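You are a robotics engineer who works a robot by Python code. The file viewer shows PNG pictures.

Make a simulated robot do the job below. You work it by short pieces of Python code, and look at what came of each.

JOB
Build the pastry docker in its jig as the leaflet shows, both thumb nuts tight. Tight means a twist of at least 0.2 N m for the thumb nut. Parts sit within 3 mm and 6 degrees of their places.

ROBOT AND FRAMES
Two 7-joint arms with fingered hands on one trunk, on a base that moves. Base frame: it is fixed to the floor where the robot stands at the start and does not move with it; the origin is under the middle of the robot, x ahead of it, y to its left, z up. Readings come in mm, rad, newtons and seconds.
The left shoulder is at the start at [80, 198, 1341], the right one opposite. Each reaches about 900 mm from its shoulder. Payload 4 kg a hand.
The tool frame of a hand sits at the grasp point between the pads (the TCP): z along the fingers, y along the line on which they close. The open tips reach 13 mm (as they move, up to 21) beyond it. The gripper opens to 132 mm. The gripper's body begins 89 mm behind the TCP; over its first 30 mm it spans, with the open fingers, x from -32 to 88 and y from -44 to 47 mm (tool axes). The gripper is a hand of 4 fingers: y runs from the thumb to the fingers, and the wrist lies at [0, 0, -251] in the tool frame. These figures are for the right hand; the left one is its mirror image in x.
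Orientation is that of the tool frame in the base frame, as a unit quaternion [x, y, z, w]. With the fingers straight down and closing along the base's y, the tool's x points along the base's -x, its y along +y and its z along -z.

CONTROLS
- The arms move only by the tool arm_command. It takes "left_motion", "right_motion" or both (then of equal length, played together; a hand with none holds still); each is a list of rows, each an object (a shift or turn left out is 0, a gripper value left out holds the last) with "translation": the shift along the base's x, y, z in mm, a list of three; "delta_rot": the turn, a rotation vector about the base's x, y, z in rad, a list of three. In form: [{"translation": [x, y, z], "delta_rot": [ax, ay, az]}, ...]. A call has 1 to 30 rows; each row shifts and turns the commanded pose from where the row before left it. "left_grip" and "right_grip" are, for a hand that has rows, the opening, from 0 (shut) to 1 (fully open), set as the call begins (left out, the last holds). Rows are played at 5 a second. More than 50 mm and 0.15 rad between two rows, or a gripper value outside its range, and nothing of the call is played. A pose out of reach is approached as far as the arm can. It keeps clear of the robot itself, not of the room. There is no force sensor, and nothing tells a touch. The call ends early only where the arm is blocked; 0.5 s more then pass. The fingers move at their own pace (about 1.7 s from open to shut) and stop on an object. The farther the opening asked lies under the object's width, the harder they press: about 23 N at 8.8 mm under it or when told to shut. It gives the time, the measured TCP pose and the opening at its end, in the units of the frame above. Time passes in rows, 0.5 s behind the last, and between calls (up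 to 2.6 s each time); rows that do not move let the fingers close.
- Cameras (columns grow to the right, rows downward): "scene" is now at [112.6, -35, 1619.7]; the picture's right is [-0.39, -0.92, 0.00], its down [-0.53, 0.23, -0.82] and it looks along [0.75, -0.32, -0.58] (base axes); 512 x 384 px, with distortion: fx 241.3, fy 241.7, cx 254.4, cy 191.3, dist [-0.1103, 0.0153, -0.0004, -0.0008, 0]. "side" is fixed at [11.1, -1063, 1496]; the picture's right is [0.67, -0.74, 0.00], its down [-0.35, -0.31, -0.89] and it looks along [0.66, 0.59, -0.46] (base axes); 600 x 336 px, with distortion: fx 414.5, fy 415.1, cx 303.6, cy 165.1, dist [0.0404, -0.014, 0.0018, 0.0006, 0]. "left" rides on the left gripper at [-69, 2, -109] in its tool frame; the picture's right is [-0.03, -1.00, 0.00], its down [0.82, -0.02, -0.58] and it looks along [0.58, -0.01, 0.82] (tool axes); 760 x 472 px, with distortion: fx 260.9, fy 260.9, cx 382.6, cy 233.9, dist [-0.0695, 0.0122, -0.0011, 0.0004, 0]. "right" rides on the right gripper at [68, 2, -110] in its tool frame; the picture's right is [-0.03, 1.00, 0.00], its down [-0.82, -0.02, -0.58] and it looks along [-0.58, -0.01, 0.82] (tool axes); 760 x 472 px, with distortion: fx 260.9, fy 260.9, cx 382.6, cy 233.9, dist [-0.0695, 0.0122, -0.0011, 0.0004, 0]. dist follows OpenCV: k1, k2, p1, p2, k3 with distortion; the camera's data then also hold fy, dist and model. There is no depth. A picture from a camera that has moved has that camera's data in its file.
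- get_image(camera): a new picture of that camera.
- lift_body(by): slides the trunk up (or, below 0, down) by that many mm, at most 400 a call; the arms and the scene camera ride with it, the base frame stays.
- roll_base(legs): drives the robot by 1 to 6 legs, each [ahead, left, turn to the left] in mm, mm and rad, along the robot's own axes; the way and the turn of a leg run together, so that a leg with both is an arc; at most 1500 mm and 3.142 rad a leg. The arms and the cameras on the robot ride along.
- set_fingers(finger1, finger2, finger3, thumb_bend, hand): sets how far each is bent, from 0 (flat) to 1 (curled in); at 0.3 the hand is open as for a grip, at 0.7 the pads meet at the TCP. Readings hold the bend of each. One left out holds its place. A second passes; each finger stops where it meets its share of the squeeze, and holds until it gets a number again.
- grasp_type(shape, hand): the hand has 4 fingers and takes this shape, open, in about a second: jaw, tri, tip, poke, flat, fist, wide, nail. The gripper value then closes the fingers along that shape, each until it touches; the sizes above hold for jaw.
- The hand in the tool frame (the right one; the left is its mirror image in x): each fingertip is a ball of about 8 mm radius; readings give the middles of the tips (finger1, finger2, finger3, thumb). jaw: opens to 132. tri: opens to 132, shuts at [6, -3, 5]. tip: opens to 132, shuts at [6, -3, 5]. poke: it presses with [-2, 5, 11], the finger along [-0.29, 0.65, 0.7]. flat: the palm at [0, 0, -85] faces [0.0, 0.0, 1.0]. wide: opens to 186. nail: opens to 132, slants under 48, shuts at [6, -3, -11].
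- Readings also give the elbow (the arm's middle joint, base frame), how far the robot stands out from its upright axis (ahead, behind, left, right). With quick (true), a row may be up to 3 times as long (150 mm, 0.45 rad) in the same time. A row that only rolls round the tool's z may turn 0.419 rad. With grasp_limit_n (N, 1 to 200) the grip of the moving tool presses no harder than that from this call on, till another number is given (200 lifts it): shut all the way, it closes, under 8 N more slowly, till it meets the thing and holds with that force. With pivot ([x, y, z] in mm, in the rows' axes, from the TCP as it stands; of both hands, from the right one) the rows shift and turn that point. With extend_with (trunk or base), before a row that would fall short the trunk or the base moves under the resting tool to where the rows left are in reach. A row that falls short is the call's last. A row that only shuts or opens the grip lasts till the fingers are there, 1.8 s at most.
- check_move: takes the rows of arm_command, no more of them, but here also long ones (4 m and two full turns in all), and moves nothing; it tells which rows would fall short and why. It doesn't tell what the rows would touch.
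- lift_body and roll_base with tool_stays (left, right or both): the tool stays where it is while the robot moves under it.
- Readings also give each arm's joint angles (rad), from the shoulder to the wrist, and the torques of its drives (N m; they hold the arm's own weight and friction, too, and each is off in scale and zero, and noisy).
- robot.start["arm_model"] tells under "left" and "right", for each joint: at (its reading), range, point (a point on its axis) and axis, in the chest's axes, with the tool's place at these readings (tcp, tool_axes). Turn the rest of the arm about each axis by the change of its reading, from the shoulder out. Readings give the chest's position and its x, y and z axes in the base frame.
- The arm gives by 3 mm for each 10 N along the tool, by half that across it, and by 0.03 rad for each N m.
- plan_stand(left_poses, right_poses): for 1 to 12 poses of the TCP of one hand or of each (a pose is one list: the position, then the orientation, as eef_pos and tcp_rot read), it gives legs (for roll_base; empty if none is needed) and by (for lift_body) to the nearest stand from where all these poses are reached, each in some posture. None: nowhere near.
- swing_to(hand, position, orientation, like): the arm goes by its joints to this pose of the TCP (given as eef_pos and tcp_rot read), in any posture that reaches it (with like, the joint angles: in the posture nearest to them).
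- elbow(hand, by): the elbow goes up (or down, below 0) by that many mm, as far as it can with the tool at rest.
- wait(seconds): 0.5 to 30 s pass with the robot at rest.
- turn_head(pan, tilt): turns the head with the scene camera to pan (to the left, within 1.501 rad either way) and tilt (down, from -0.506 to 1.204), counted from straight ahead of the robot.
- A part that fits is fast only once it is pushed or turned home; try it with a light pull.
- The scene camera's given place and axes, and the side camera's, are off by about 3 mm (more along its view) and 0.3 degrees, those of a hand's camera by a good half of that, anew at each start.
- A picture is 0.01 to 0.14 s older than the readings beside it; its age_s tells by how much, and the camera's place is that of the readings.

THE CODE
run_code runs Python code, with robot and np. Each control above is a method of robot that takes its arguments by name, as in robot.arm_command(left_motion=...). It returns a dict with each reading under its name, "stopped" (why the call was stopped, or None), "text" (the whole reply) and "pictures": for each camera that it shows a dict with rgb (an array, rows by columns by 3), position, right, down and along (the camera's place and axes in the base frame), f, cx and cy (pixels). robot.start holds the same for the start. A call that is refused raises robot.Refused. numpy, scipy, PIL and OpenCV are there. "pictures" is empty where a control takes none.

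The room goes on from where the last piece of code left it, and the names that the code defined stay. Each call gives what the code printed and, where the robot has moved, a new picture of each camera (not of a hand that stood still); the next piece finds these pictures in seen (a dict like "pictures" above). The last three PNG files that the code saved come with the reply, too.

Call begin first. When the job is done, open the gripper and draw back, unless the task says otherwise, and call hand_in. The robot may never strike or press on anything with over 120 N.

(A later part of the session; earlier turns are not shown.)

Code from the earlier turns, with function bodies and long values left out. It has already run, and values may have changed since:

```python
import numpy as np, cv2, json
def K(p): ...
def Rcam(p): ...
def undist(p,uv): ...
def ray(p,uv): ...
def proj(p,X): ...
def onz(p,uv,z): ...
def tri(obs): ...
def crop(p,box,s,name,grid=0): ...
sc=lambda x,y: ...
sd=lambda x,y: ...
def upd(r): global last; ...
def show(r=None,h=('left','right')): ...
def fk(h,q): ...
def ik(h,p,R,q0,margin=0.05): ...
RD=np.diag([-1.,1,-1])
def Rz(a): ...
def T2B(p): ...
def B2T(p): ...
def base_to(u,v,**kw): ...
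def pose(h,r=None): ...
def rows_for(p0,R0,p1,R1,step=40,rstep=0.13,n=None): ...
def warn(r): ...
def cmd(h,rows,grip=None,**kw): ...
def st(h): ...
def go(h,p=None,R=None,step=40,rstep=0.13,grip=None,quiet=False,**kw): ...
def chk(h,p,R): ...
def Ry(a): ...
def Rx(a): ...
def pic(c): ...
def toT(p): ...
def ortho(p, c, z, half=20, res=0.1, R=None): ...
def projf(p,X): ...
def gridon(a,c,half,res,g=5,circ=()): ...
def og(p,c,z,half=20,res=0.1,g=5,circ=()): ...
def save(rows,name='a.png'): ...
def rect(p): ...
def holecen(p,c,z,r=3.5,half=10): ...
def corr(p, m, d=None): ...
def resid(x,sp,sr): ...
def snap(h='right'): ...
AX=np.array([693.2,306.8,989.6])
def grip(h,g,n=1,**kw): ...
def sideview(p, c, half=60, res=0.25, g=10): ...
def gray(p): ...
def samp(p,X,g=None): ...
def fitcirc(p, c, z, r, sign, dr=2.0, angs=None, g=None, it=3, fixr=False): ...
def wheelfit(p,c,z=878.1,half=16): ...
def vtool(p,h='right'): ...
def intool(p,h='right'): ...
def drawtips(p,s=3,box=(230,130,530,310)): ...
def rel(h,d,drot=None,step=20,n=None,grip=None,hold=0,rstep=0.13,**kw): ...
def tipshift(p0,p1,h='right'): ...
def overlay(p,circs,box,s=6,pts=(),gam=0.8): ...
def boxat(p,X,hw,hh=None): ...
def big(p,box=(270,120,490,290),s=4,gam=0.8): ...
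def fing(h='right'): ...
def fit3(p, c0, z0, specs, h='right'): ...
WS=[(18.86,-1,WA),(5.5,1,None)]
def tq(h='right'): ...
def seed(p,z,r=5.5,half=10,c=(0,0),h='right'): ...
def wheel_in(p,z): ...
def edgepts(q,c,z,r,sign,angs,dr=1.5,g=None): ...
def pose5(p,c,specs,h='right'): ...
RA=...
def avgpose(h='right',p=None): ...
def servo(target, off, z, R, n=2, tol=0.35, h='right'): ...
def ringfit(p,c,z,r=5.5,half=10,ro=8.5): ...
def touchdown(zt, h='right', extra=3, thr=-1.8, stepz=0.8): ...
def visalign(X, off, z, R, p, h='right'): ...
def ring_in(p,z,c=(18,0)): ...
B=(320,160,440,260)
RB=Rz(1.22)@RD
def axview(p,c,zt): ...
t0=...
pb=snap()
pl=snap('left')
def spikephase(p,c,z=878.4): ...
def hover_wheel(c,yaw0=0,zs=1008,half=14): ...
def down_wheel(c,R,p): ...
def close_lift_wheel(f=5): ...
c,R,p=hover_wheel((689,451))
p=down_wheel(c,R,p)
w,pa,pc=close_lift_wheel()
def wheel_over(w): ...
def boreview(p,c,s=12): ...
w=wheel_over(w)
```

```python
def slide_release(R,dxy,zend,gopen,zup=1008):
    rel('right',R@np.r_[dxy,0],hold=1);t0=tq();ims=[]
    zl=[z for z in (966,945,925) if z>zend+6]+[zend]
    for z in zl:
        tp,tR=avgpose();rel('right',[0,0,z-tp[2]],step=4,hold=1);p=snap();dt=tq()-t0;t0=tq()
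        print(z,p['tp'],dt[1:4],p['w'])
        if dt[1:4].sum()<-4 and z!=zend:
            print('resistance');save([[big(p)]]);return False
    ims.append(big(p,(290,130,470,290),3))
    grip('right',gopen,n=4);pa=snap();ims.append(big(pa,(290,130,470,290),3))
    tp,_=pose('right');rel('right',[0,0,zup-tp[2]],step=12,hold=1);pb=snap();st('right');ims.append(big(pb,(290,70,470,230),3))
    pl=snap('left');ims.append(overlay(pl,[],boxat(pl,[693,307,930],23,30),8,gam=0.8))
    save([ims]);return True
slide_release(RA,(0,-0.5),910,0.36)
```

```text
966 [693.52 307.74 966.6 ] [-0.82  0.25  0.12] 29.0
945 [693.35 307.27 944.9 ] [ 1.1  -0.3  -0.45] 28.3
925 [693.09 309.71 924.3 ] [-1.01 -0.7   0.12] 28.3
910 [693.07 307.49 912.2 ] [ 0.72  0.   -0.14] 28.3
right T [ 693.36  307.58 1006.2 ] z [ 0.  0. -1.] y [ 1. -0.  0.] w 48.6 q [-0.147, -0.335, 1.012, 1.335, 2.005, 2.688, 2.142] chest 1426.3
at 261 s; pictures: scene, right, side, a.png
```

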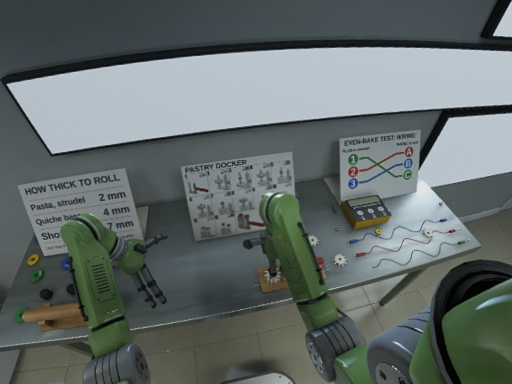

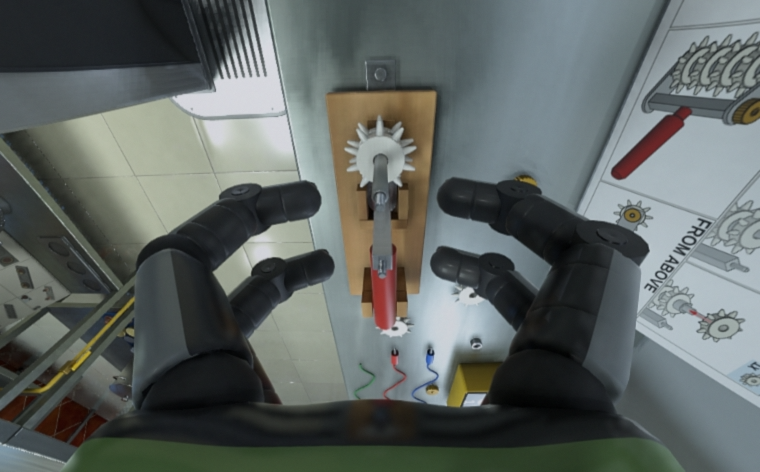

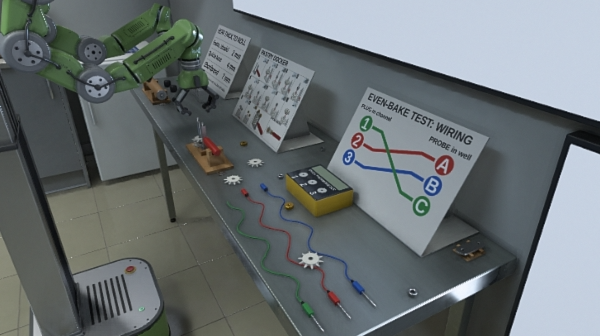

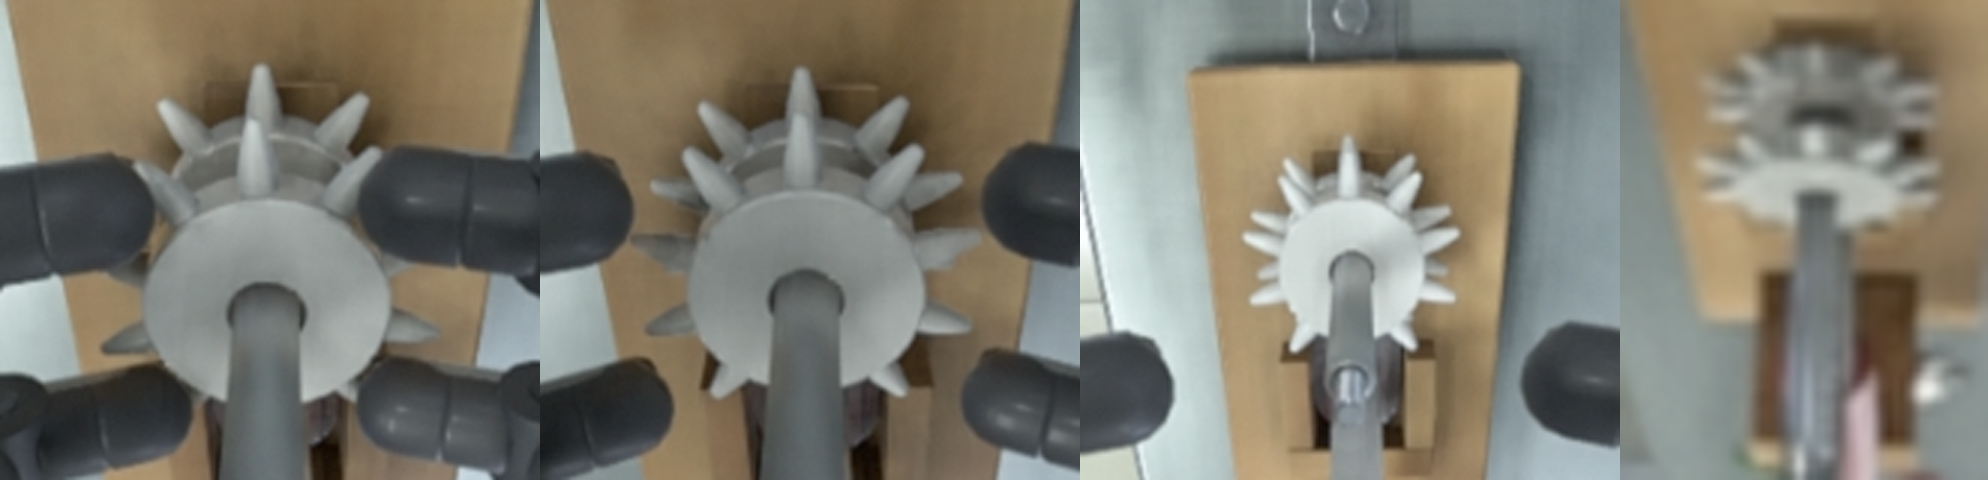

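```python
go('right',[720,300,1030],RD,step=30)
go('left',[680,680,1040],Rx(-0.3)@Rz(np.pi/2)@RD)
base_to(300,300);st('right');st('left')
go('right',[830,60,1020],RD);p=snap()
upd(robot.turn_head(pan=-0.45,tilt=0.85))
def topmap(p,c,z,half=250,res=0.5,g=50): return og(p,c,z,half,res,g)
save([[topmap(p,(850,0),878)]])
```

```text
right T [ 720.31  301.57 1028.8 ] z [-0.  0. -1.] y [-0.01  1.    0.  ] w 48.6 q [-0.12, -0.368, 1.339, 0.958, 2.154, 2.505, 0.686] chest 1430.7
left T [ 679.7   680.92 1040.6 ] z [-0.   -0.3  -0.95] y [-1. -0.  0.] w 186.1 q [0.297, -0.499, 1.326, 1.136, 2.272, 2.747, -1.337] chest 1432.5
base T [299.54 291.63   0.  ] -0.325 None
right T [ 776.22  136.35 1031.5 ] z [-0.01 -0.   -1.  ] y [-0.  1. -0.] w 48.6 q [-0.119, -0.349, 1.293, 1.0, 2.128, 2.538, 0.663] chest 1433.8
left T [ 734.63  518.43 1042.6 ] z [-0.   -0.29 -0.96] y [-1.   -0.01  0.  ] w 186.1 q [0.297, -0.504, 1.34, 1.129, 2.265, 2.756, -1.344] chest 1433.8
right T [ 829.01   59.66 1018.5 ] z [-0. -0. -1.] y [-0.  1. -0.] w 48.6 q [0.068, -0.093, 1.124, 0.855, 2.22, 2.416, 0.567] chest 1433.4
at 270 s; pictures: scene, right, left, side, a.png
```

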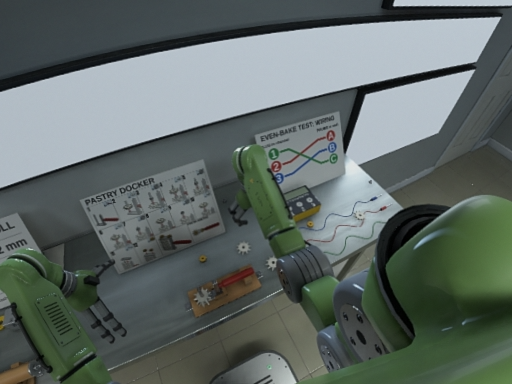

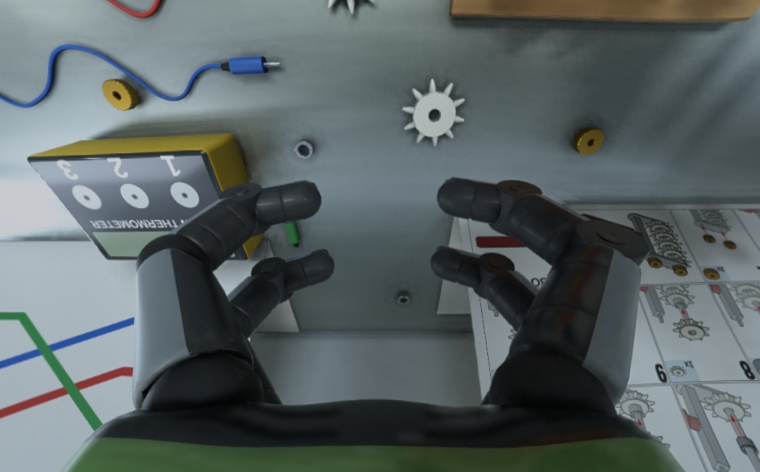

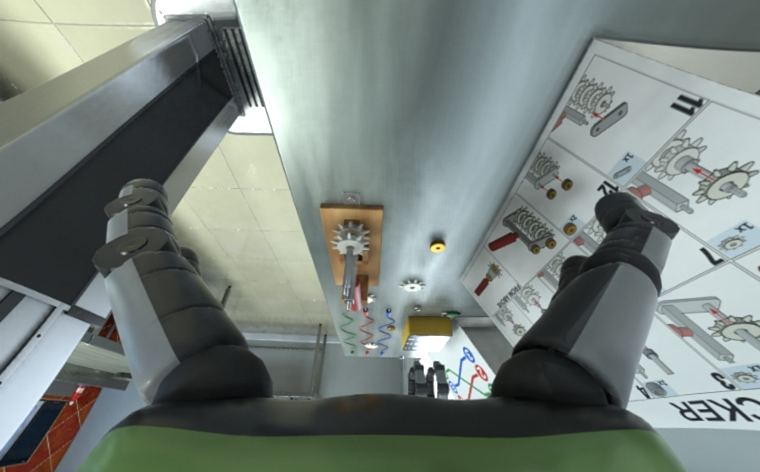

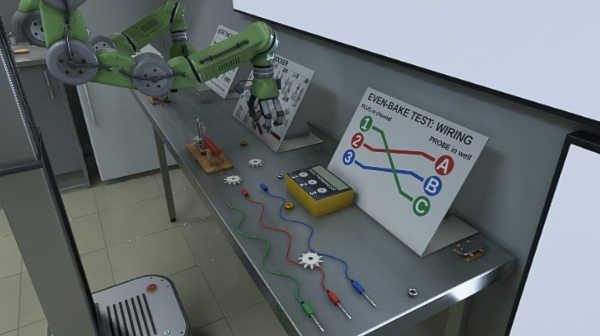

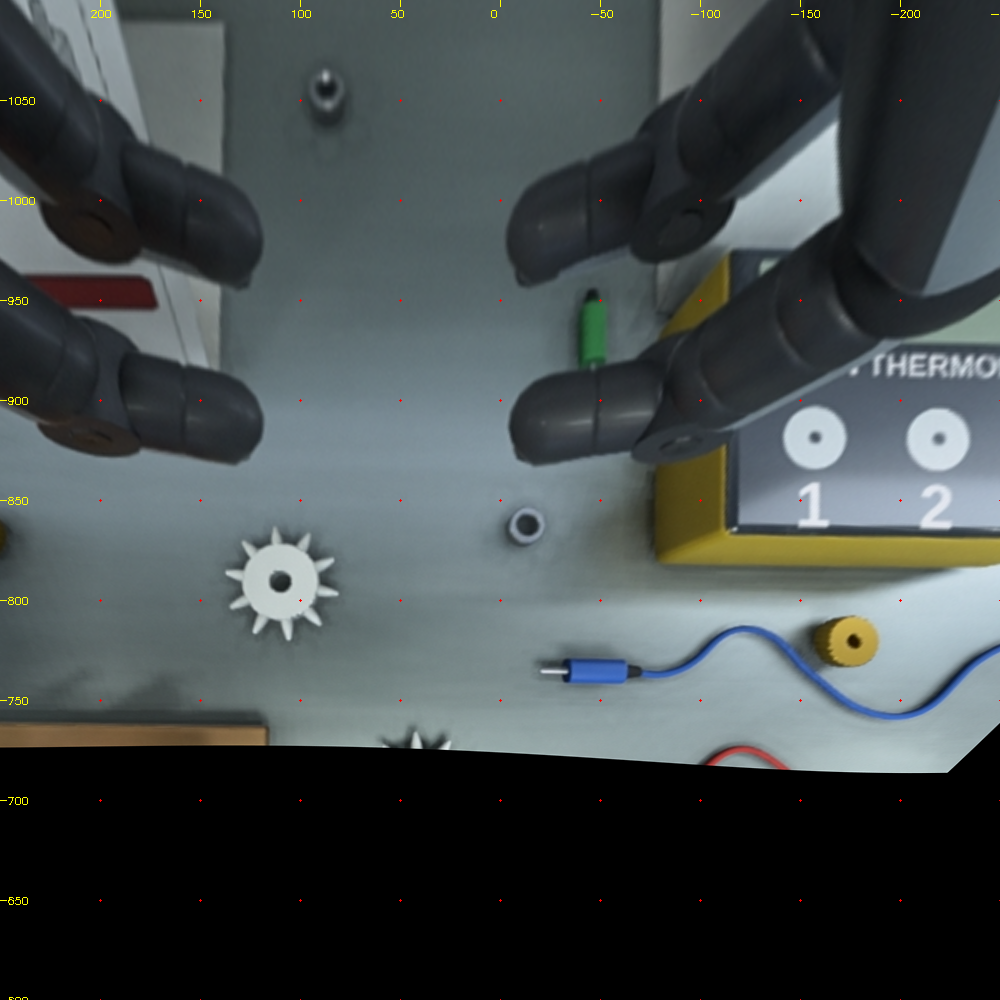

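```python
def hover_spacer(cs,R,zs=1010,zh=905,half=12):
    t=np.array(cs[:2])-(R@np.array([18,0,0]))[:2]
    go('right',[*t,zs],R,step=30,grip=0.22,quiet=True)
    go('right',[*t,zh],None,step=20,quiet=True);rel('right',[0,0,0],hold=1)
    p=snap();cs=ringfit(p,cs,880.6,half=half);st('right');return cs,p
def down_spacer(cs,R,p):
    visalign(cs,(18,0,0),884,R,p);p=snap();cs=ringfit(p,cs,880.6,half=8)
    visalign(cs,(18,0,0),873,R,p);p=snap();cs=ringfit(p,cs,880.6,half=8)
    visalign(cs,(18,0,0),872,R,p)
    touchdown(868);rel('right',[0,0,0.6])
    for k in range(2):
        p=snap();c_=ring_in(p,-12.6)
        if abs(c_[0]-18)<0.5 and abs(c_[1])<1.2: break
        rel('right',[0,0,1.5]);rel('right',R@np.r_[c_-[18,0],0],hold=1);rel('right',[0,0,-1.5],hold=1)
    return snap()
def close_lift_spacer(p):
    grip('right',0.0,n=1,grasp_limit_n=5);upd(robot.wait(seconds=2.5));pa=snap();fing();ring_in(pa,-12.6)
    rel('right',[0,0,10],step=4,hold=2);pb=snap();c_=ring_in(pb,-12.6)
    save([[big(p,B,5),big(pa,B,5),big(pb,B,5)]]);return c_
R=Rz(1.45)@RD
cs,p=hover_spacer((837,-13),R,zh=915)
```

```text
ring [836.83 -14.58] 5.39 0.05 outer [836.92 -14.53] 8.86 0.07 score 0.85
right T [841.42   5.87 916.1 ] z [-0.01  0.01 -1.  ] y [-0.99  0.12  0.01] w 28.4 q [0.187, 0.024, 0.946, 0.627, 2.506, 1.955, -0.71] chest 1428.5
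at 276 s; pictures: scene, right, side
```

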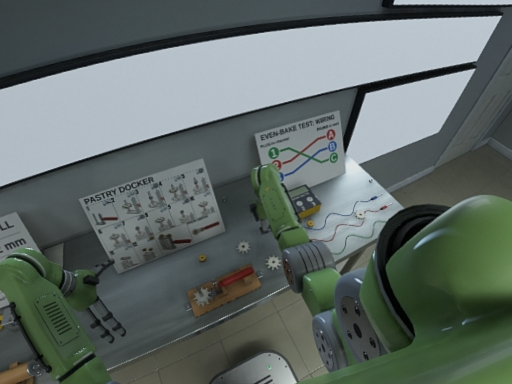

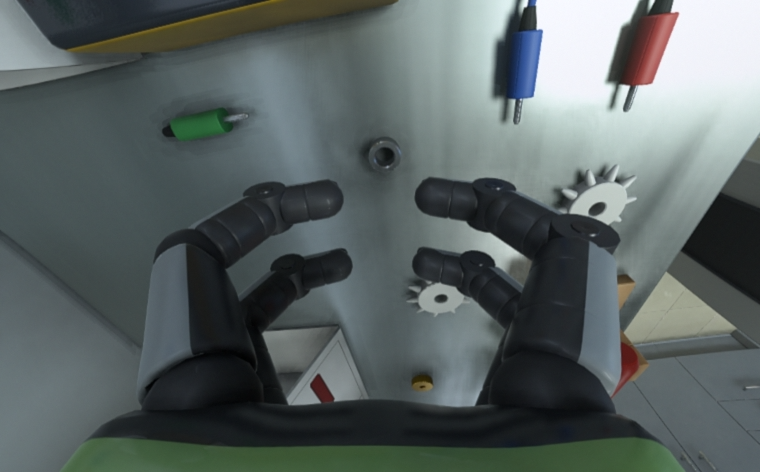

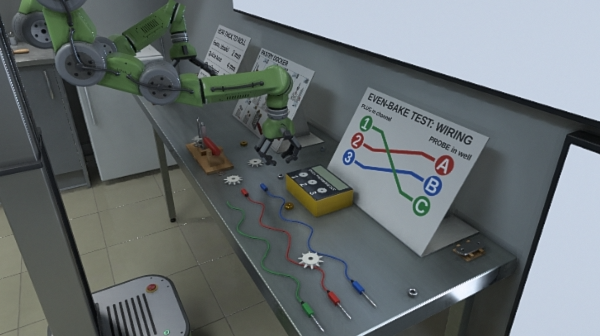

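```python
p=down_spacer(cs,R,p)
c_=close_lift_spacer(p)
```

```text
ring [835.89 -14.48] 5.35 0.04 outer [835.79 -14.44] 8.86 0.05 score 0.79
ring [835.03 -14.74] 5.35 0.05 outer [834.97 -14.72] 8.84 0.05 score 0.79
touch after 5 steps, torque -4.41 z 867.2
ring in hand at z -12.6 [17.17 -0.93] 5.4 0.05 outer [17.31 -0.82] 8.74 0.04
ring in hand at z -12.6 [17.99  0.21] 5.39 0.05 outer [18.13  0.28] 8.71 0.04
w 6.5 tips [ 18.6  13.9 -11.2 -18.2   6.6 -12.4 -17.9  -5.8 -12.   18.6 -14.4 -11.1] bend [0.72, 0.75, 0.76, 0.56]
ring in hand at z -12.6 [18.61 -0.1 ] 5.39 0.04 outer [18.61 -0.05] 8.82 0.04
ring in hand at z -12.6 [18.89 -0.04] 5.38 0.05 outer [18.2  -0.03] 8.3 0.04
at 288 s; pictures: scene, right, side, a.png
```

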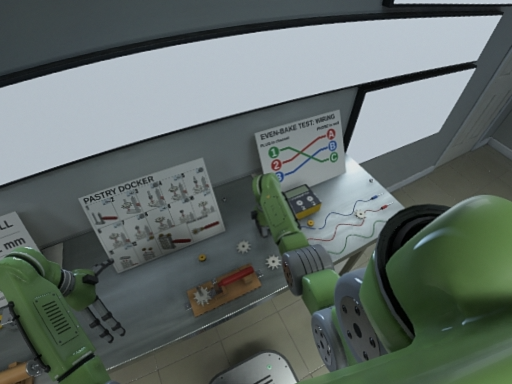

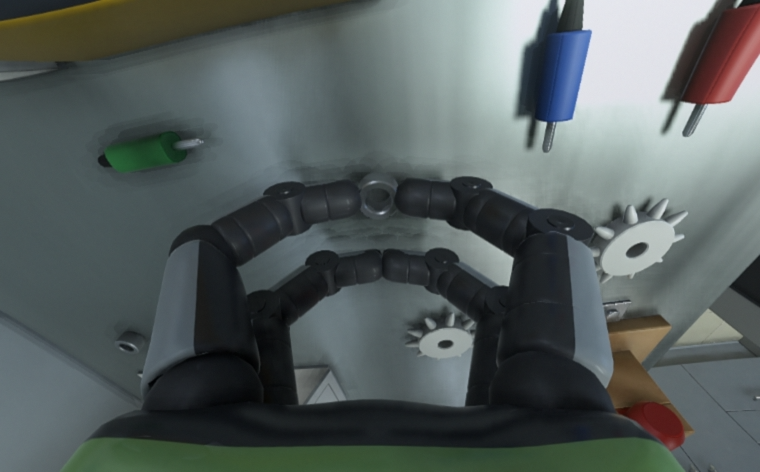

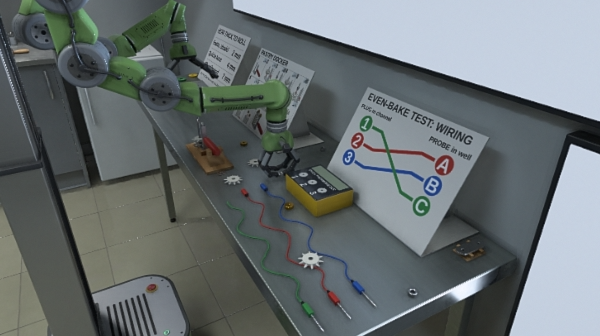

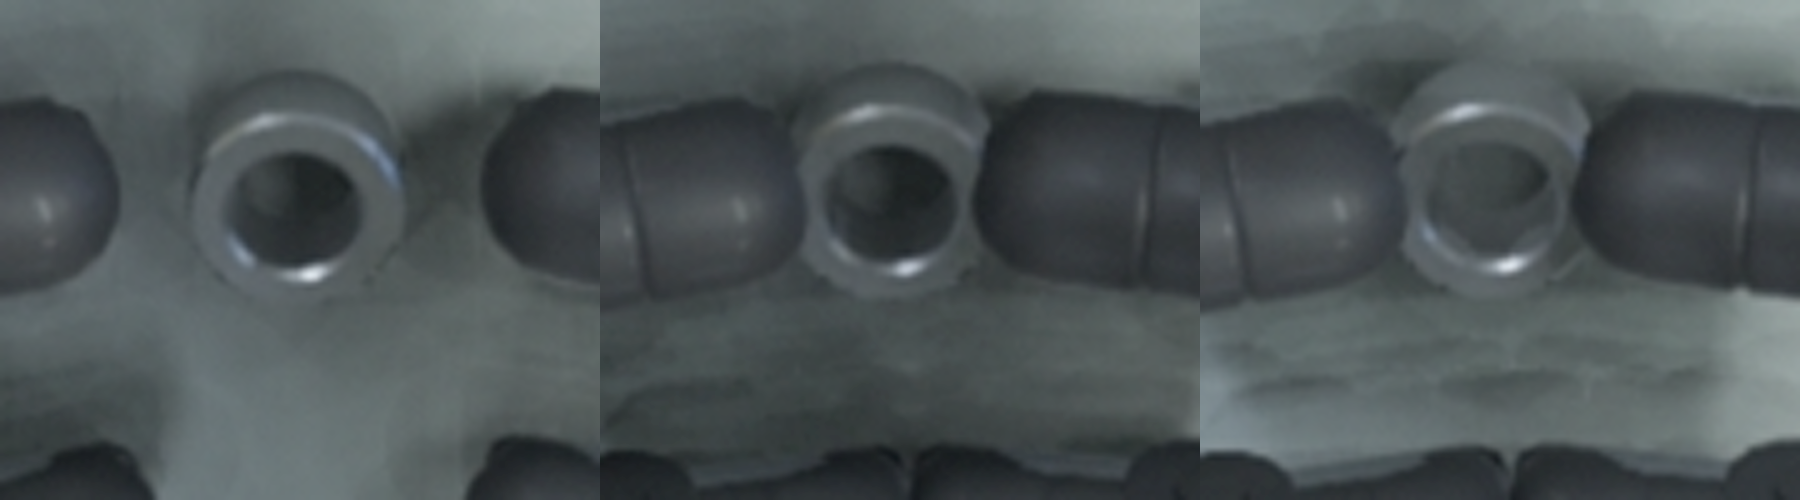

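```python
def spacer_over(c_):
    tp,_=pose('right')
    if tp[2]<1000: rel('right',[0,0,1008-tp[2]],step=15,hold=1)
    tgt=AX[:2]-(RB@np.array([18.3,0,0]))[:2]
    go('right',[*tgt,1008],RB,step=20,rstep=0.1,quiet=True)
    p=servo(AX,(18.3,c_[1],-3),995,RB);a=big(p,(338,160,418,230),9,gam=0.65)
    a=overlay(intool(p),[(*c_,-12.6,5.5),(18.3,c_[1],avgpose('right',p)[0][2]-AX[2]+15,4.5)],(338,160,418,230),9,gam=0.65)
    save([[a]]);return p
p=spacer_over(c_)
```

```text
servo err [ 1.33 -0.59] z 995.4
at 297 s; pictures: scene, right, side, a.png
```

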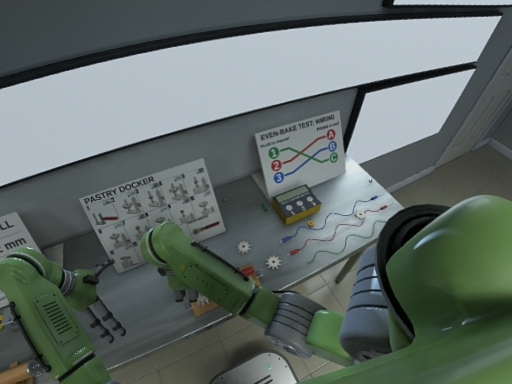

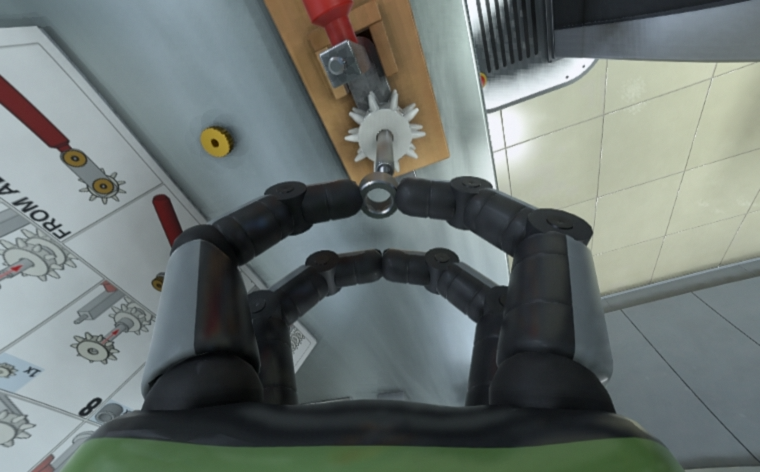

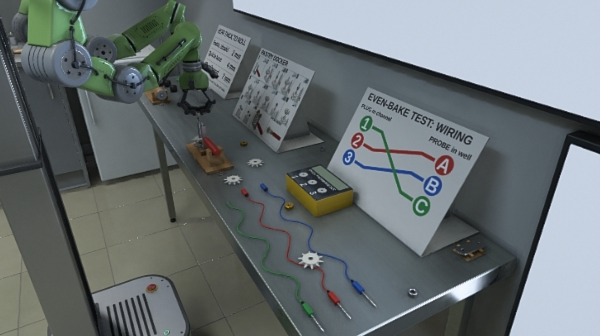

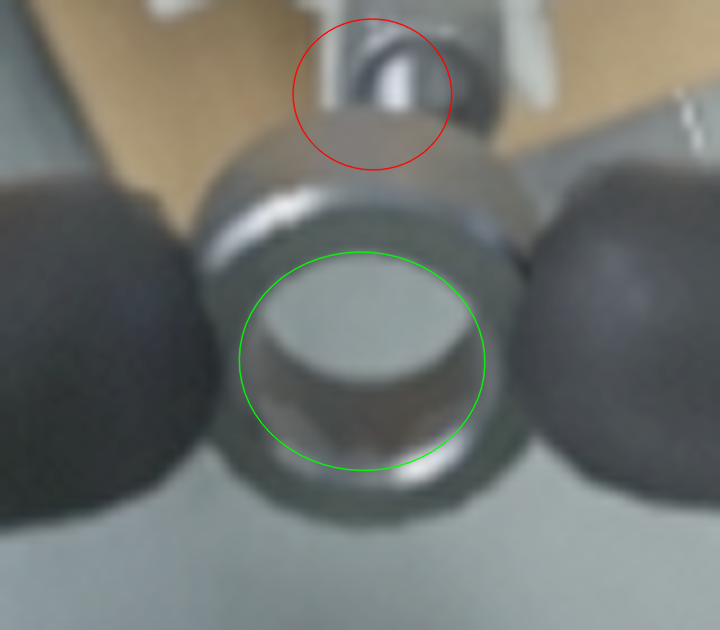

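```python
def spview(c_,shoulder=True):
    p=snap();zs=avgpose('right',p)[0][2]-AX[2]
    return overlay(intool(p),[(*c_,-12.6,5.5),(18.3,c_[1],zs+15,4.5) if shoulder else (18.3,c_[1],zs,2.6)],(338,155,418,230),9,gam=0.65)
rel('right',RB@np.array([-0.4,2.6,0]),hold=1);a=spview(c_)
rel('right',[0,0,-16],step=3,hold=1);b=spview(c_,False);st('right')
save([[a,b]])
```

```text
right T [697.67 324.52 979.9 ] z [ 0. -0. -1.] y [-0.94  0.35 -0.01] w 5.4 q [-0.637, -0.346, 1.126, 1.098, 2.231, 2.395, 0.075] chest 1427.3
at 299 s; pictures: scene, right, side, a.png
```

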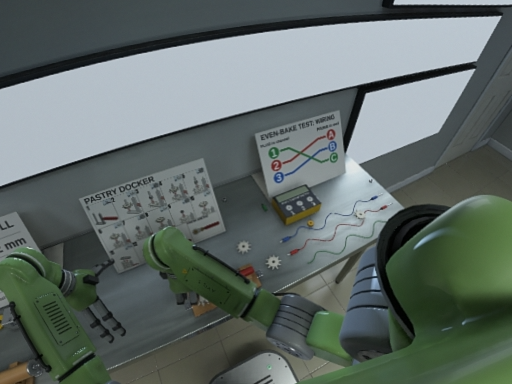

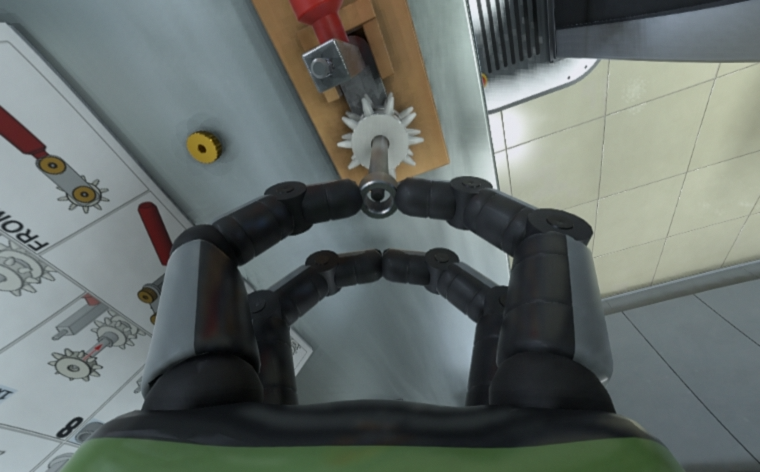

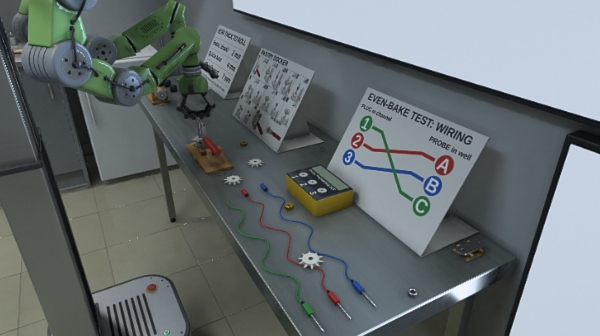

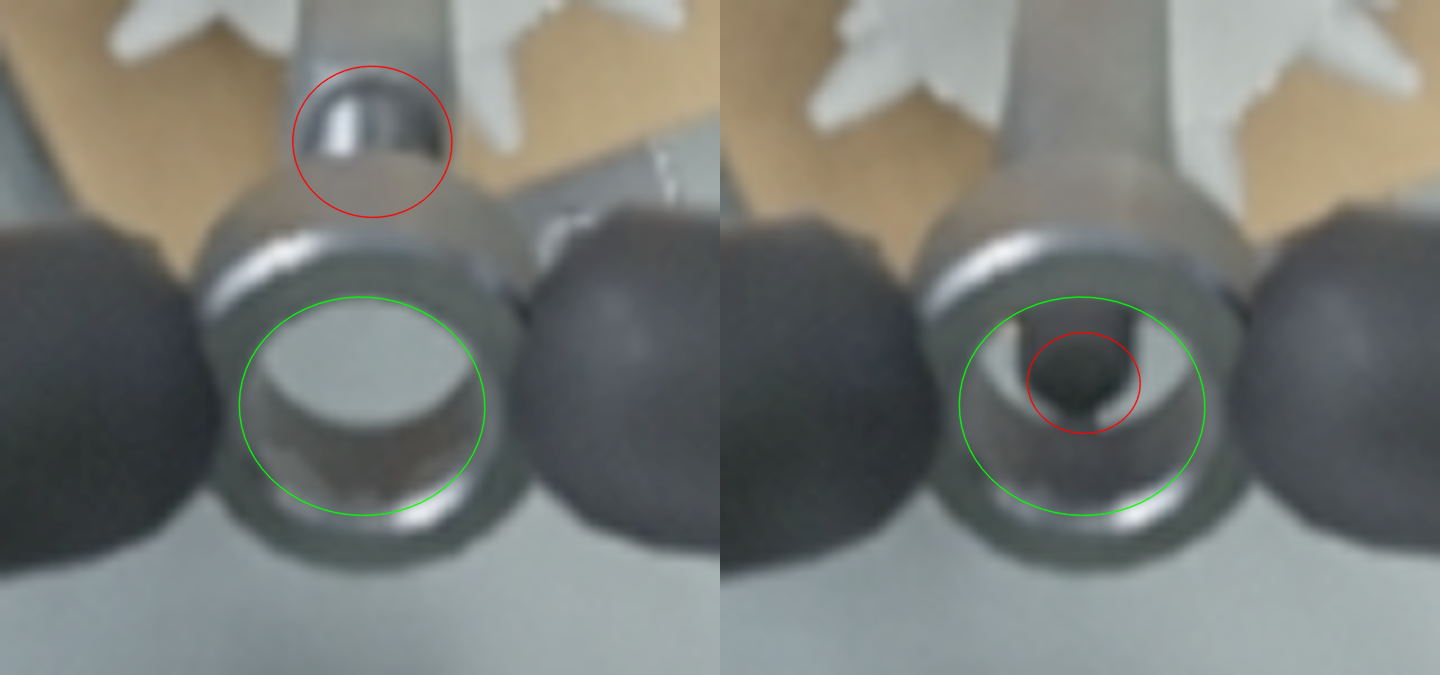

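```python
slide_release(RB,(0.4,-0.3),914.5,0.2)
```

```text
966 [697.28 324.09 967.1 ] [-0.17 -0.08  0.2 ] 5.8
945 [698.01 323.79 946.2 ] [ 0.13  0.06 -0.1 ] 5.8
925 [699.05 324.13 924.  ] [ 0.43 -0.2   0.03] 5.8
914.5 [698.79 323.   913.9 ] [ 0.04 -0.29 -0.32] 5.8
right T [ 697.58  322.5  1009.7 ] z [ 0. -0. -1.] y [-0.94  0.35 -0.  ] w 25.9 q [-0.634, -0.365, 1.215, 1.086, 2.15, 2.503, -0.01] chest 1427.3
at 309 s; pictures: scene, right, side, a.png
```

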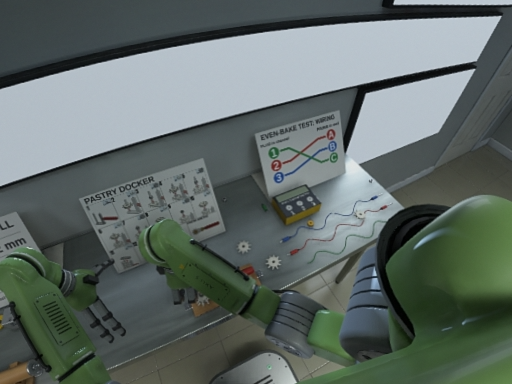

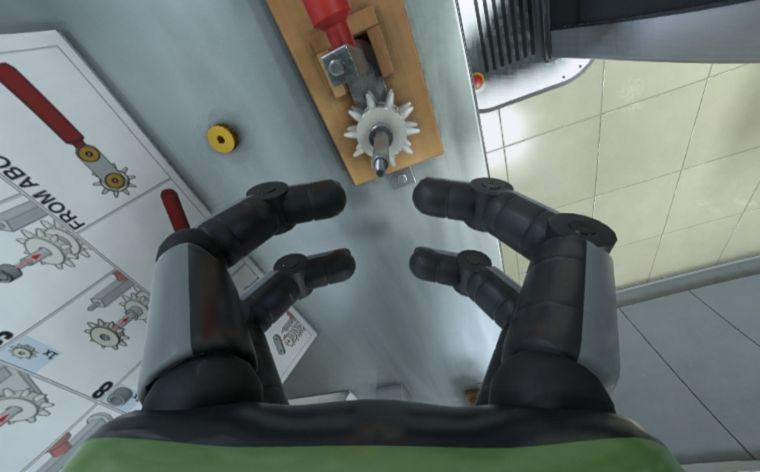

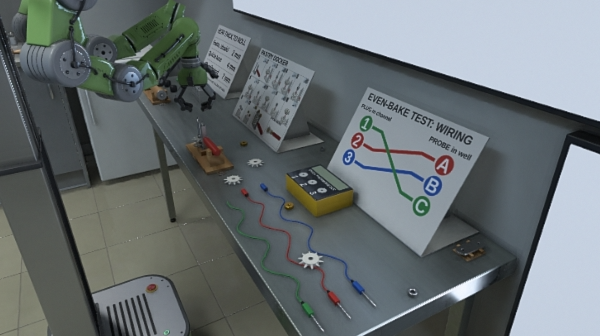

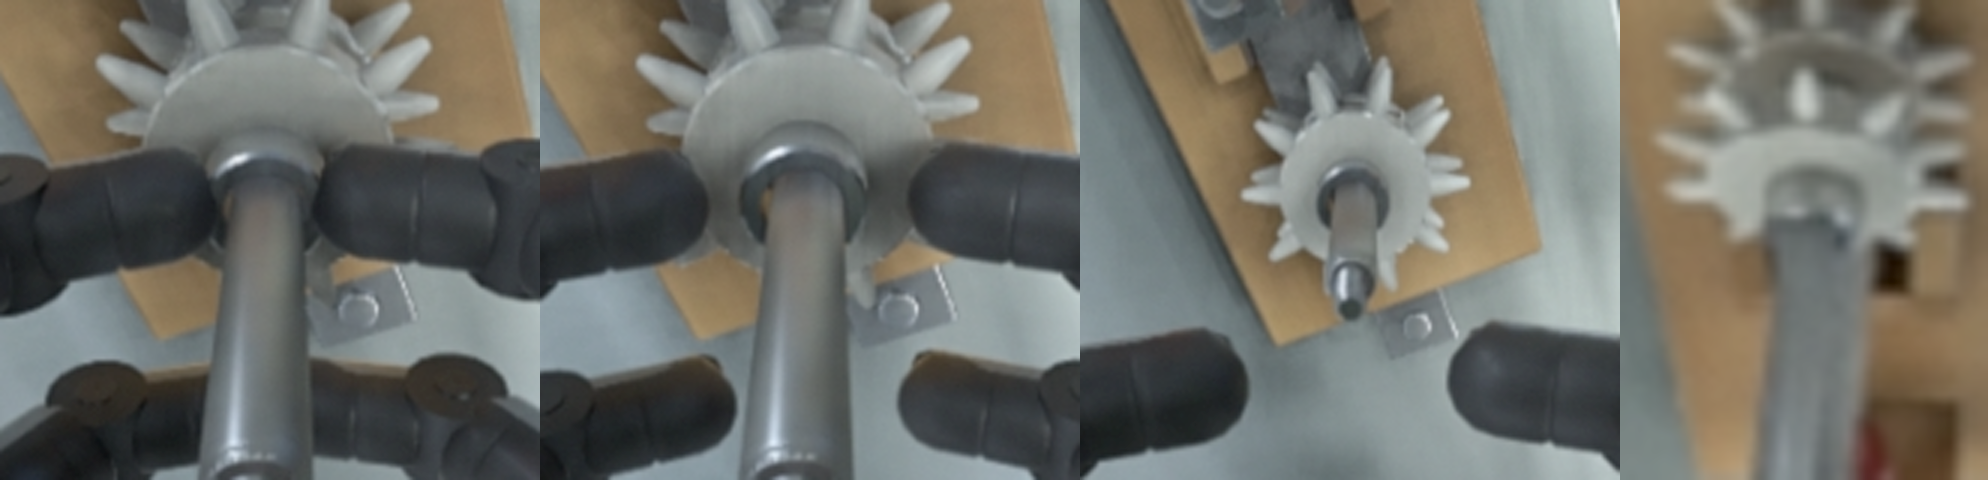

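```python
c,R,p=hover_wheel((808.5,110),yaw0=0.5)
p=down_wheel(c,R,p)
w,pa,pc=close_lift_wheel()
save([[big(p,s=3),big(pa,s=3),big(pc,s=3)]])
```

```text
hole [807.5  108.82] 5.49 0.09 rim [807.52 108.84] 18.85 0.1 spike at 7.0 score 0.96
hole [808.01 109.3 ] 5.51 0.04 rim [808.01 109.31] 19.04 0.07 spike at 7.1 score 0.95
w 47.9 tips [ 17.6  31.1 -10.1 -17.7  31.4 -11.1 -17.4 -30.7 -10.8  19.1 -30.6 -10.3] bend [0.59, 0.6, 0.6, 0.43]
yaw 43.0 phase 7.2
in tool [ 0.32 -0.09 -4.29]
touch after 4 steps, torque -3.63 z 867.0
in tool [ -0.45  -0.51 -10.95]
w 29.4 tips [ 18.   21.8 -11.  -18.2  20.9 -10.4 -17.8 -22.4 -10.5  19.1 -24.1 -11.8] bend [0.68, 0.67, 0.67, 0.48]
[ -0.79  -0.39 -11.65]
w 28.0 tips [ 17.8  20.4 -11.9 -18.2  20.9 -10.4 -18.3 -21.5 -10.8  19.1 -24.1 -11.8] bend [0.69, 0.68, 0.68, 0.48]
(array([-0.8 , -0.52, -9.18]), array([-0.05, -0.71]), 0.042)
(array([-0.81, -0.52, -9.18]), array([-0.02, -0.74]), 0.052)
at 325 s; pictures: scene, right, side, a.png
```

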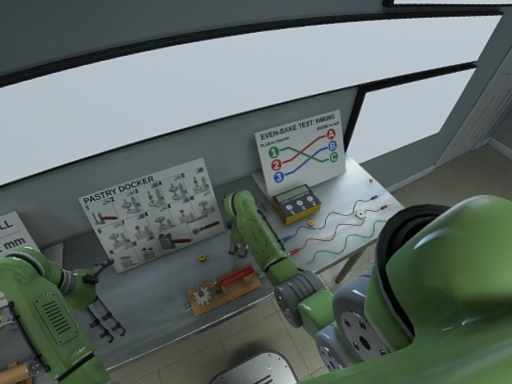

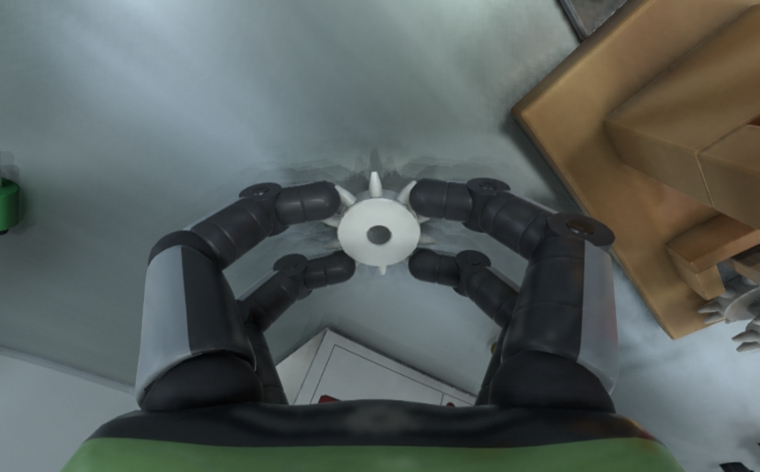

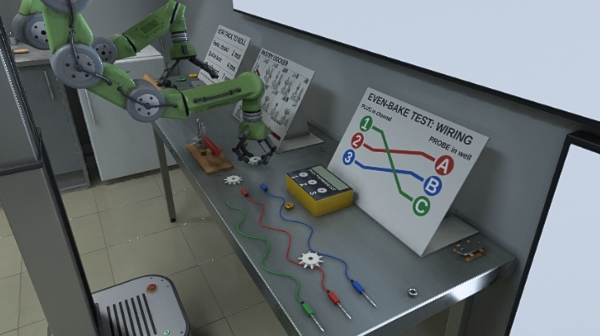

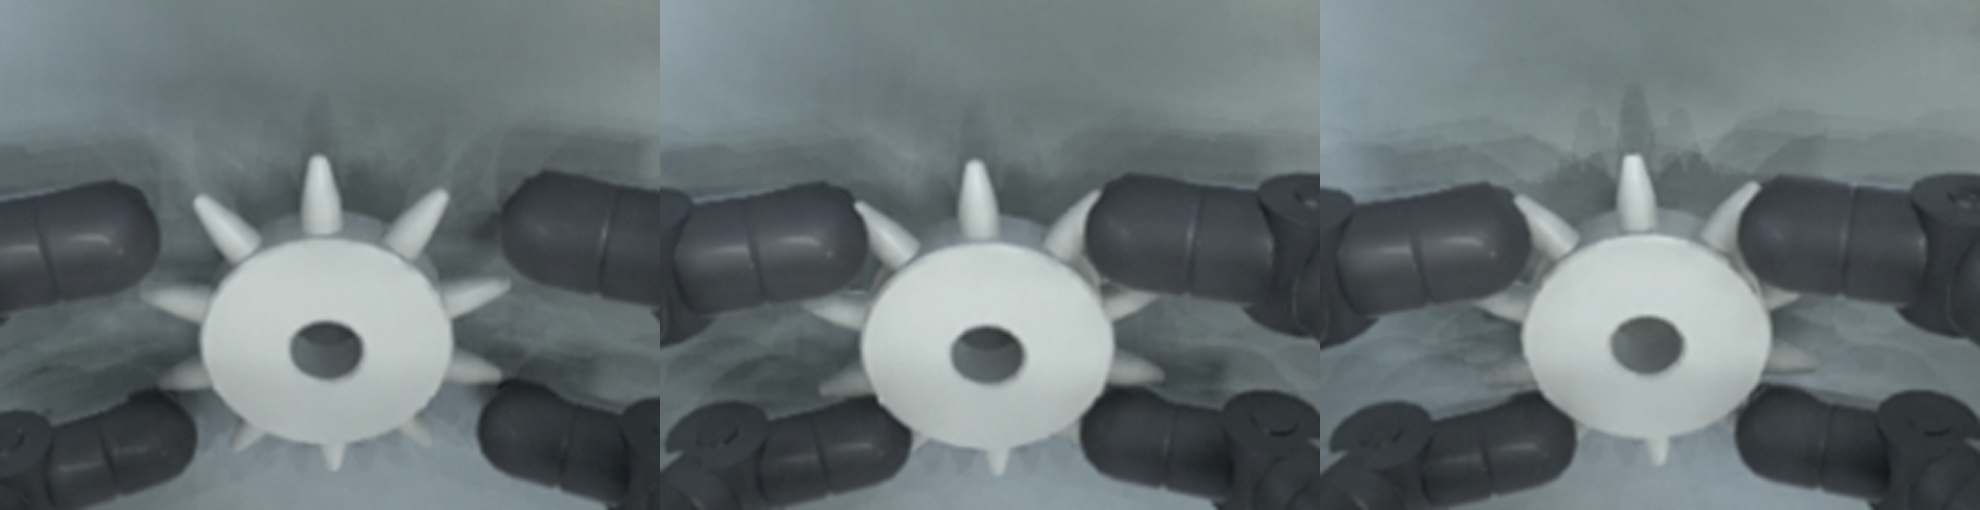

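```python
RA=Rz(np.pi/2)@RD
w=wheel_over(w)
```

```text
(array([-1.52, -0.6 , -8.09]), array([-1.16, -0.58]), 0.071)
(array([-1.83, -0.86, -7.68]), array([-1.82,  0.13]), 0.049)
servo err [-0.24 -0.35] z 995.4
(array([-2.63, -0.96, -7.07]), array([-4.86,  1.25]), 0.049)
right T [692.22 303.96 982.  ] z [ 0.  0. -1.] y [-1.    0.01 -0.  ] w 27.6 q [-0.597, -0.412, 1.14, 1.171, 2.21, 2.433, -0.344] chest 1424.3
px per mm 25.8 (tool +y = right, +x = up)
at 335 s; pictures: scene, right, side, a.png
```

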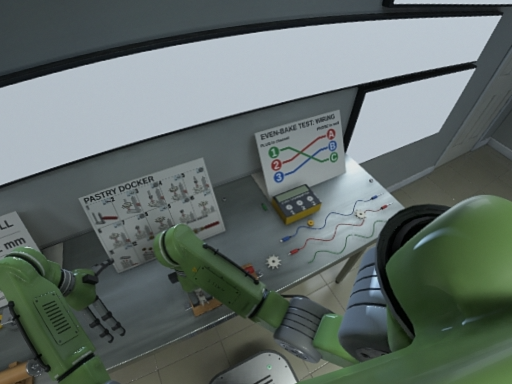

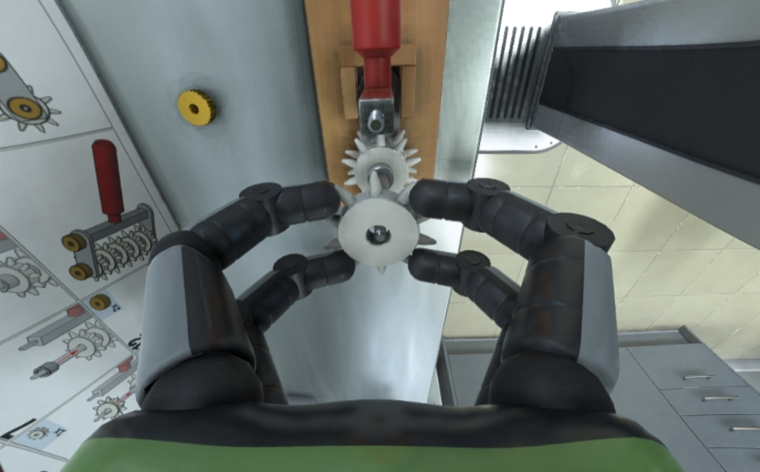

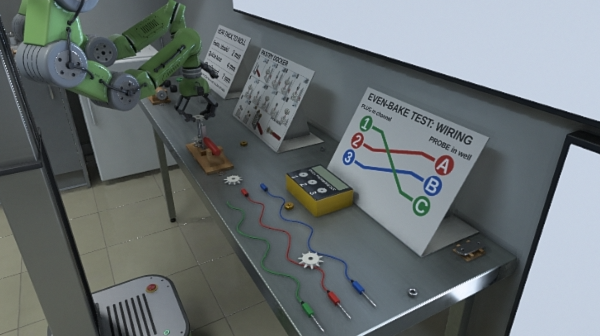

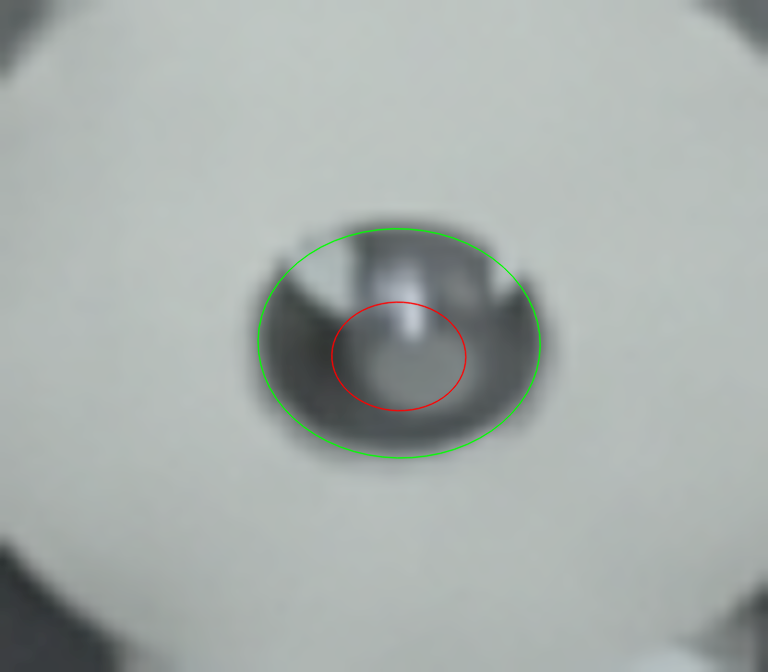

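```python
slide_release(RA,(-0.5,0.9),926.5,0.36)
```

```text
966 [689.99 305.66 966.6 ] [-0.55 -0.43 -0.18] 27.7
945 [691.21 304.79 945.7 ] [1.17 0.1  0.2 ] 27.8
926.5 [690.44 303.91 926.3 ] [-0.96 -0.15  0.05] 27.8
right T [ 690.61  304.39 1008.5 ] z [ 0.  0. -1.] y [-1.   -0.01  0.  ] w 48.3 q [-0.604, -0.435, 1.229, 1.147, 2.147, 2.517, -0.408] chest 1428.1
at 343 s; pictures: scene, right, side, a.png
```

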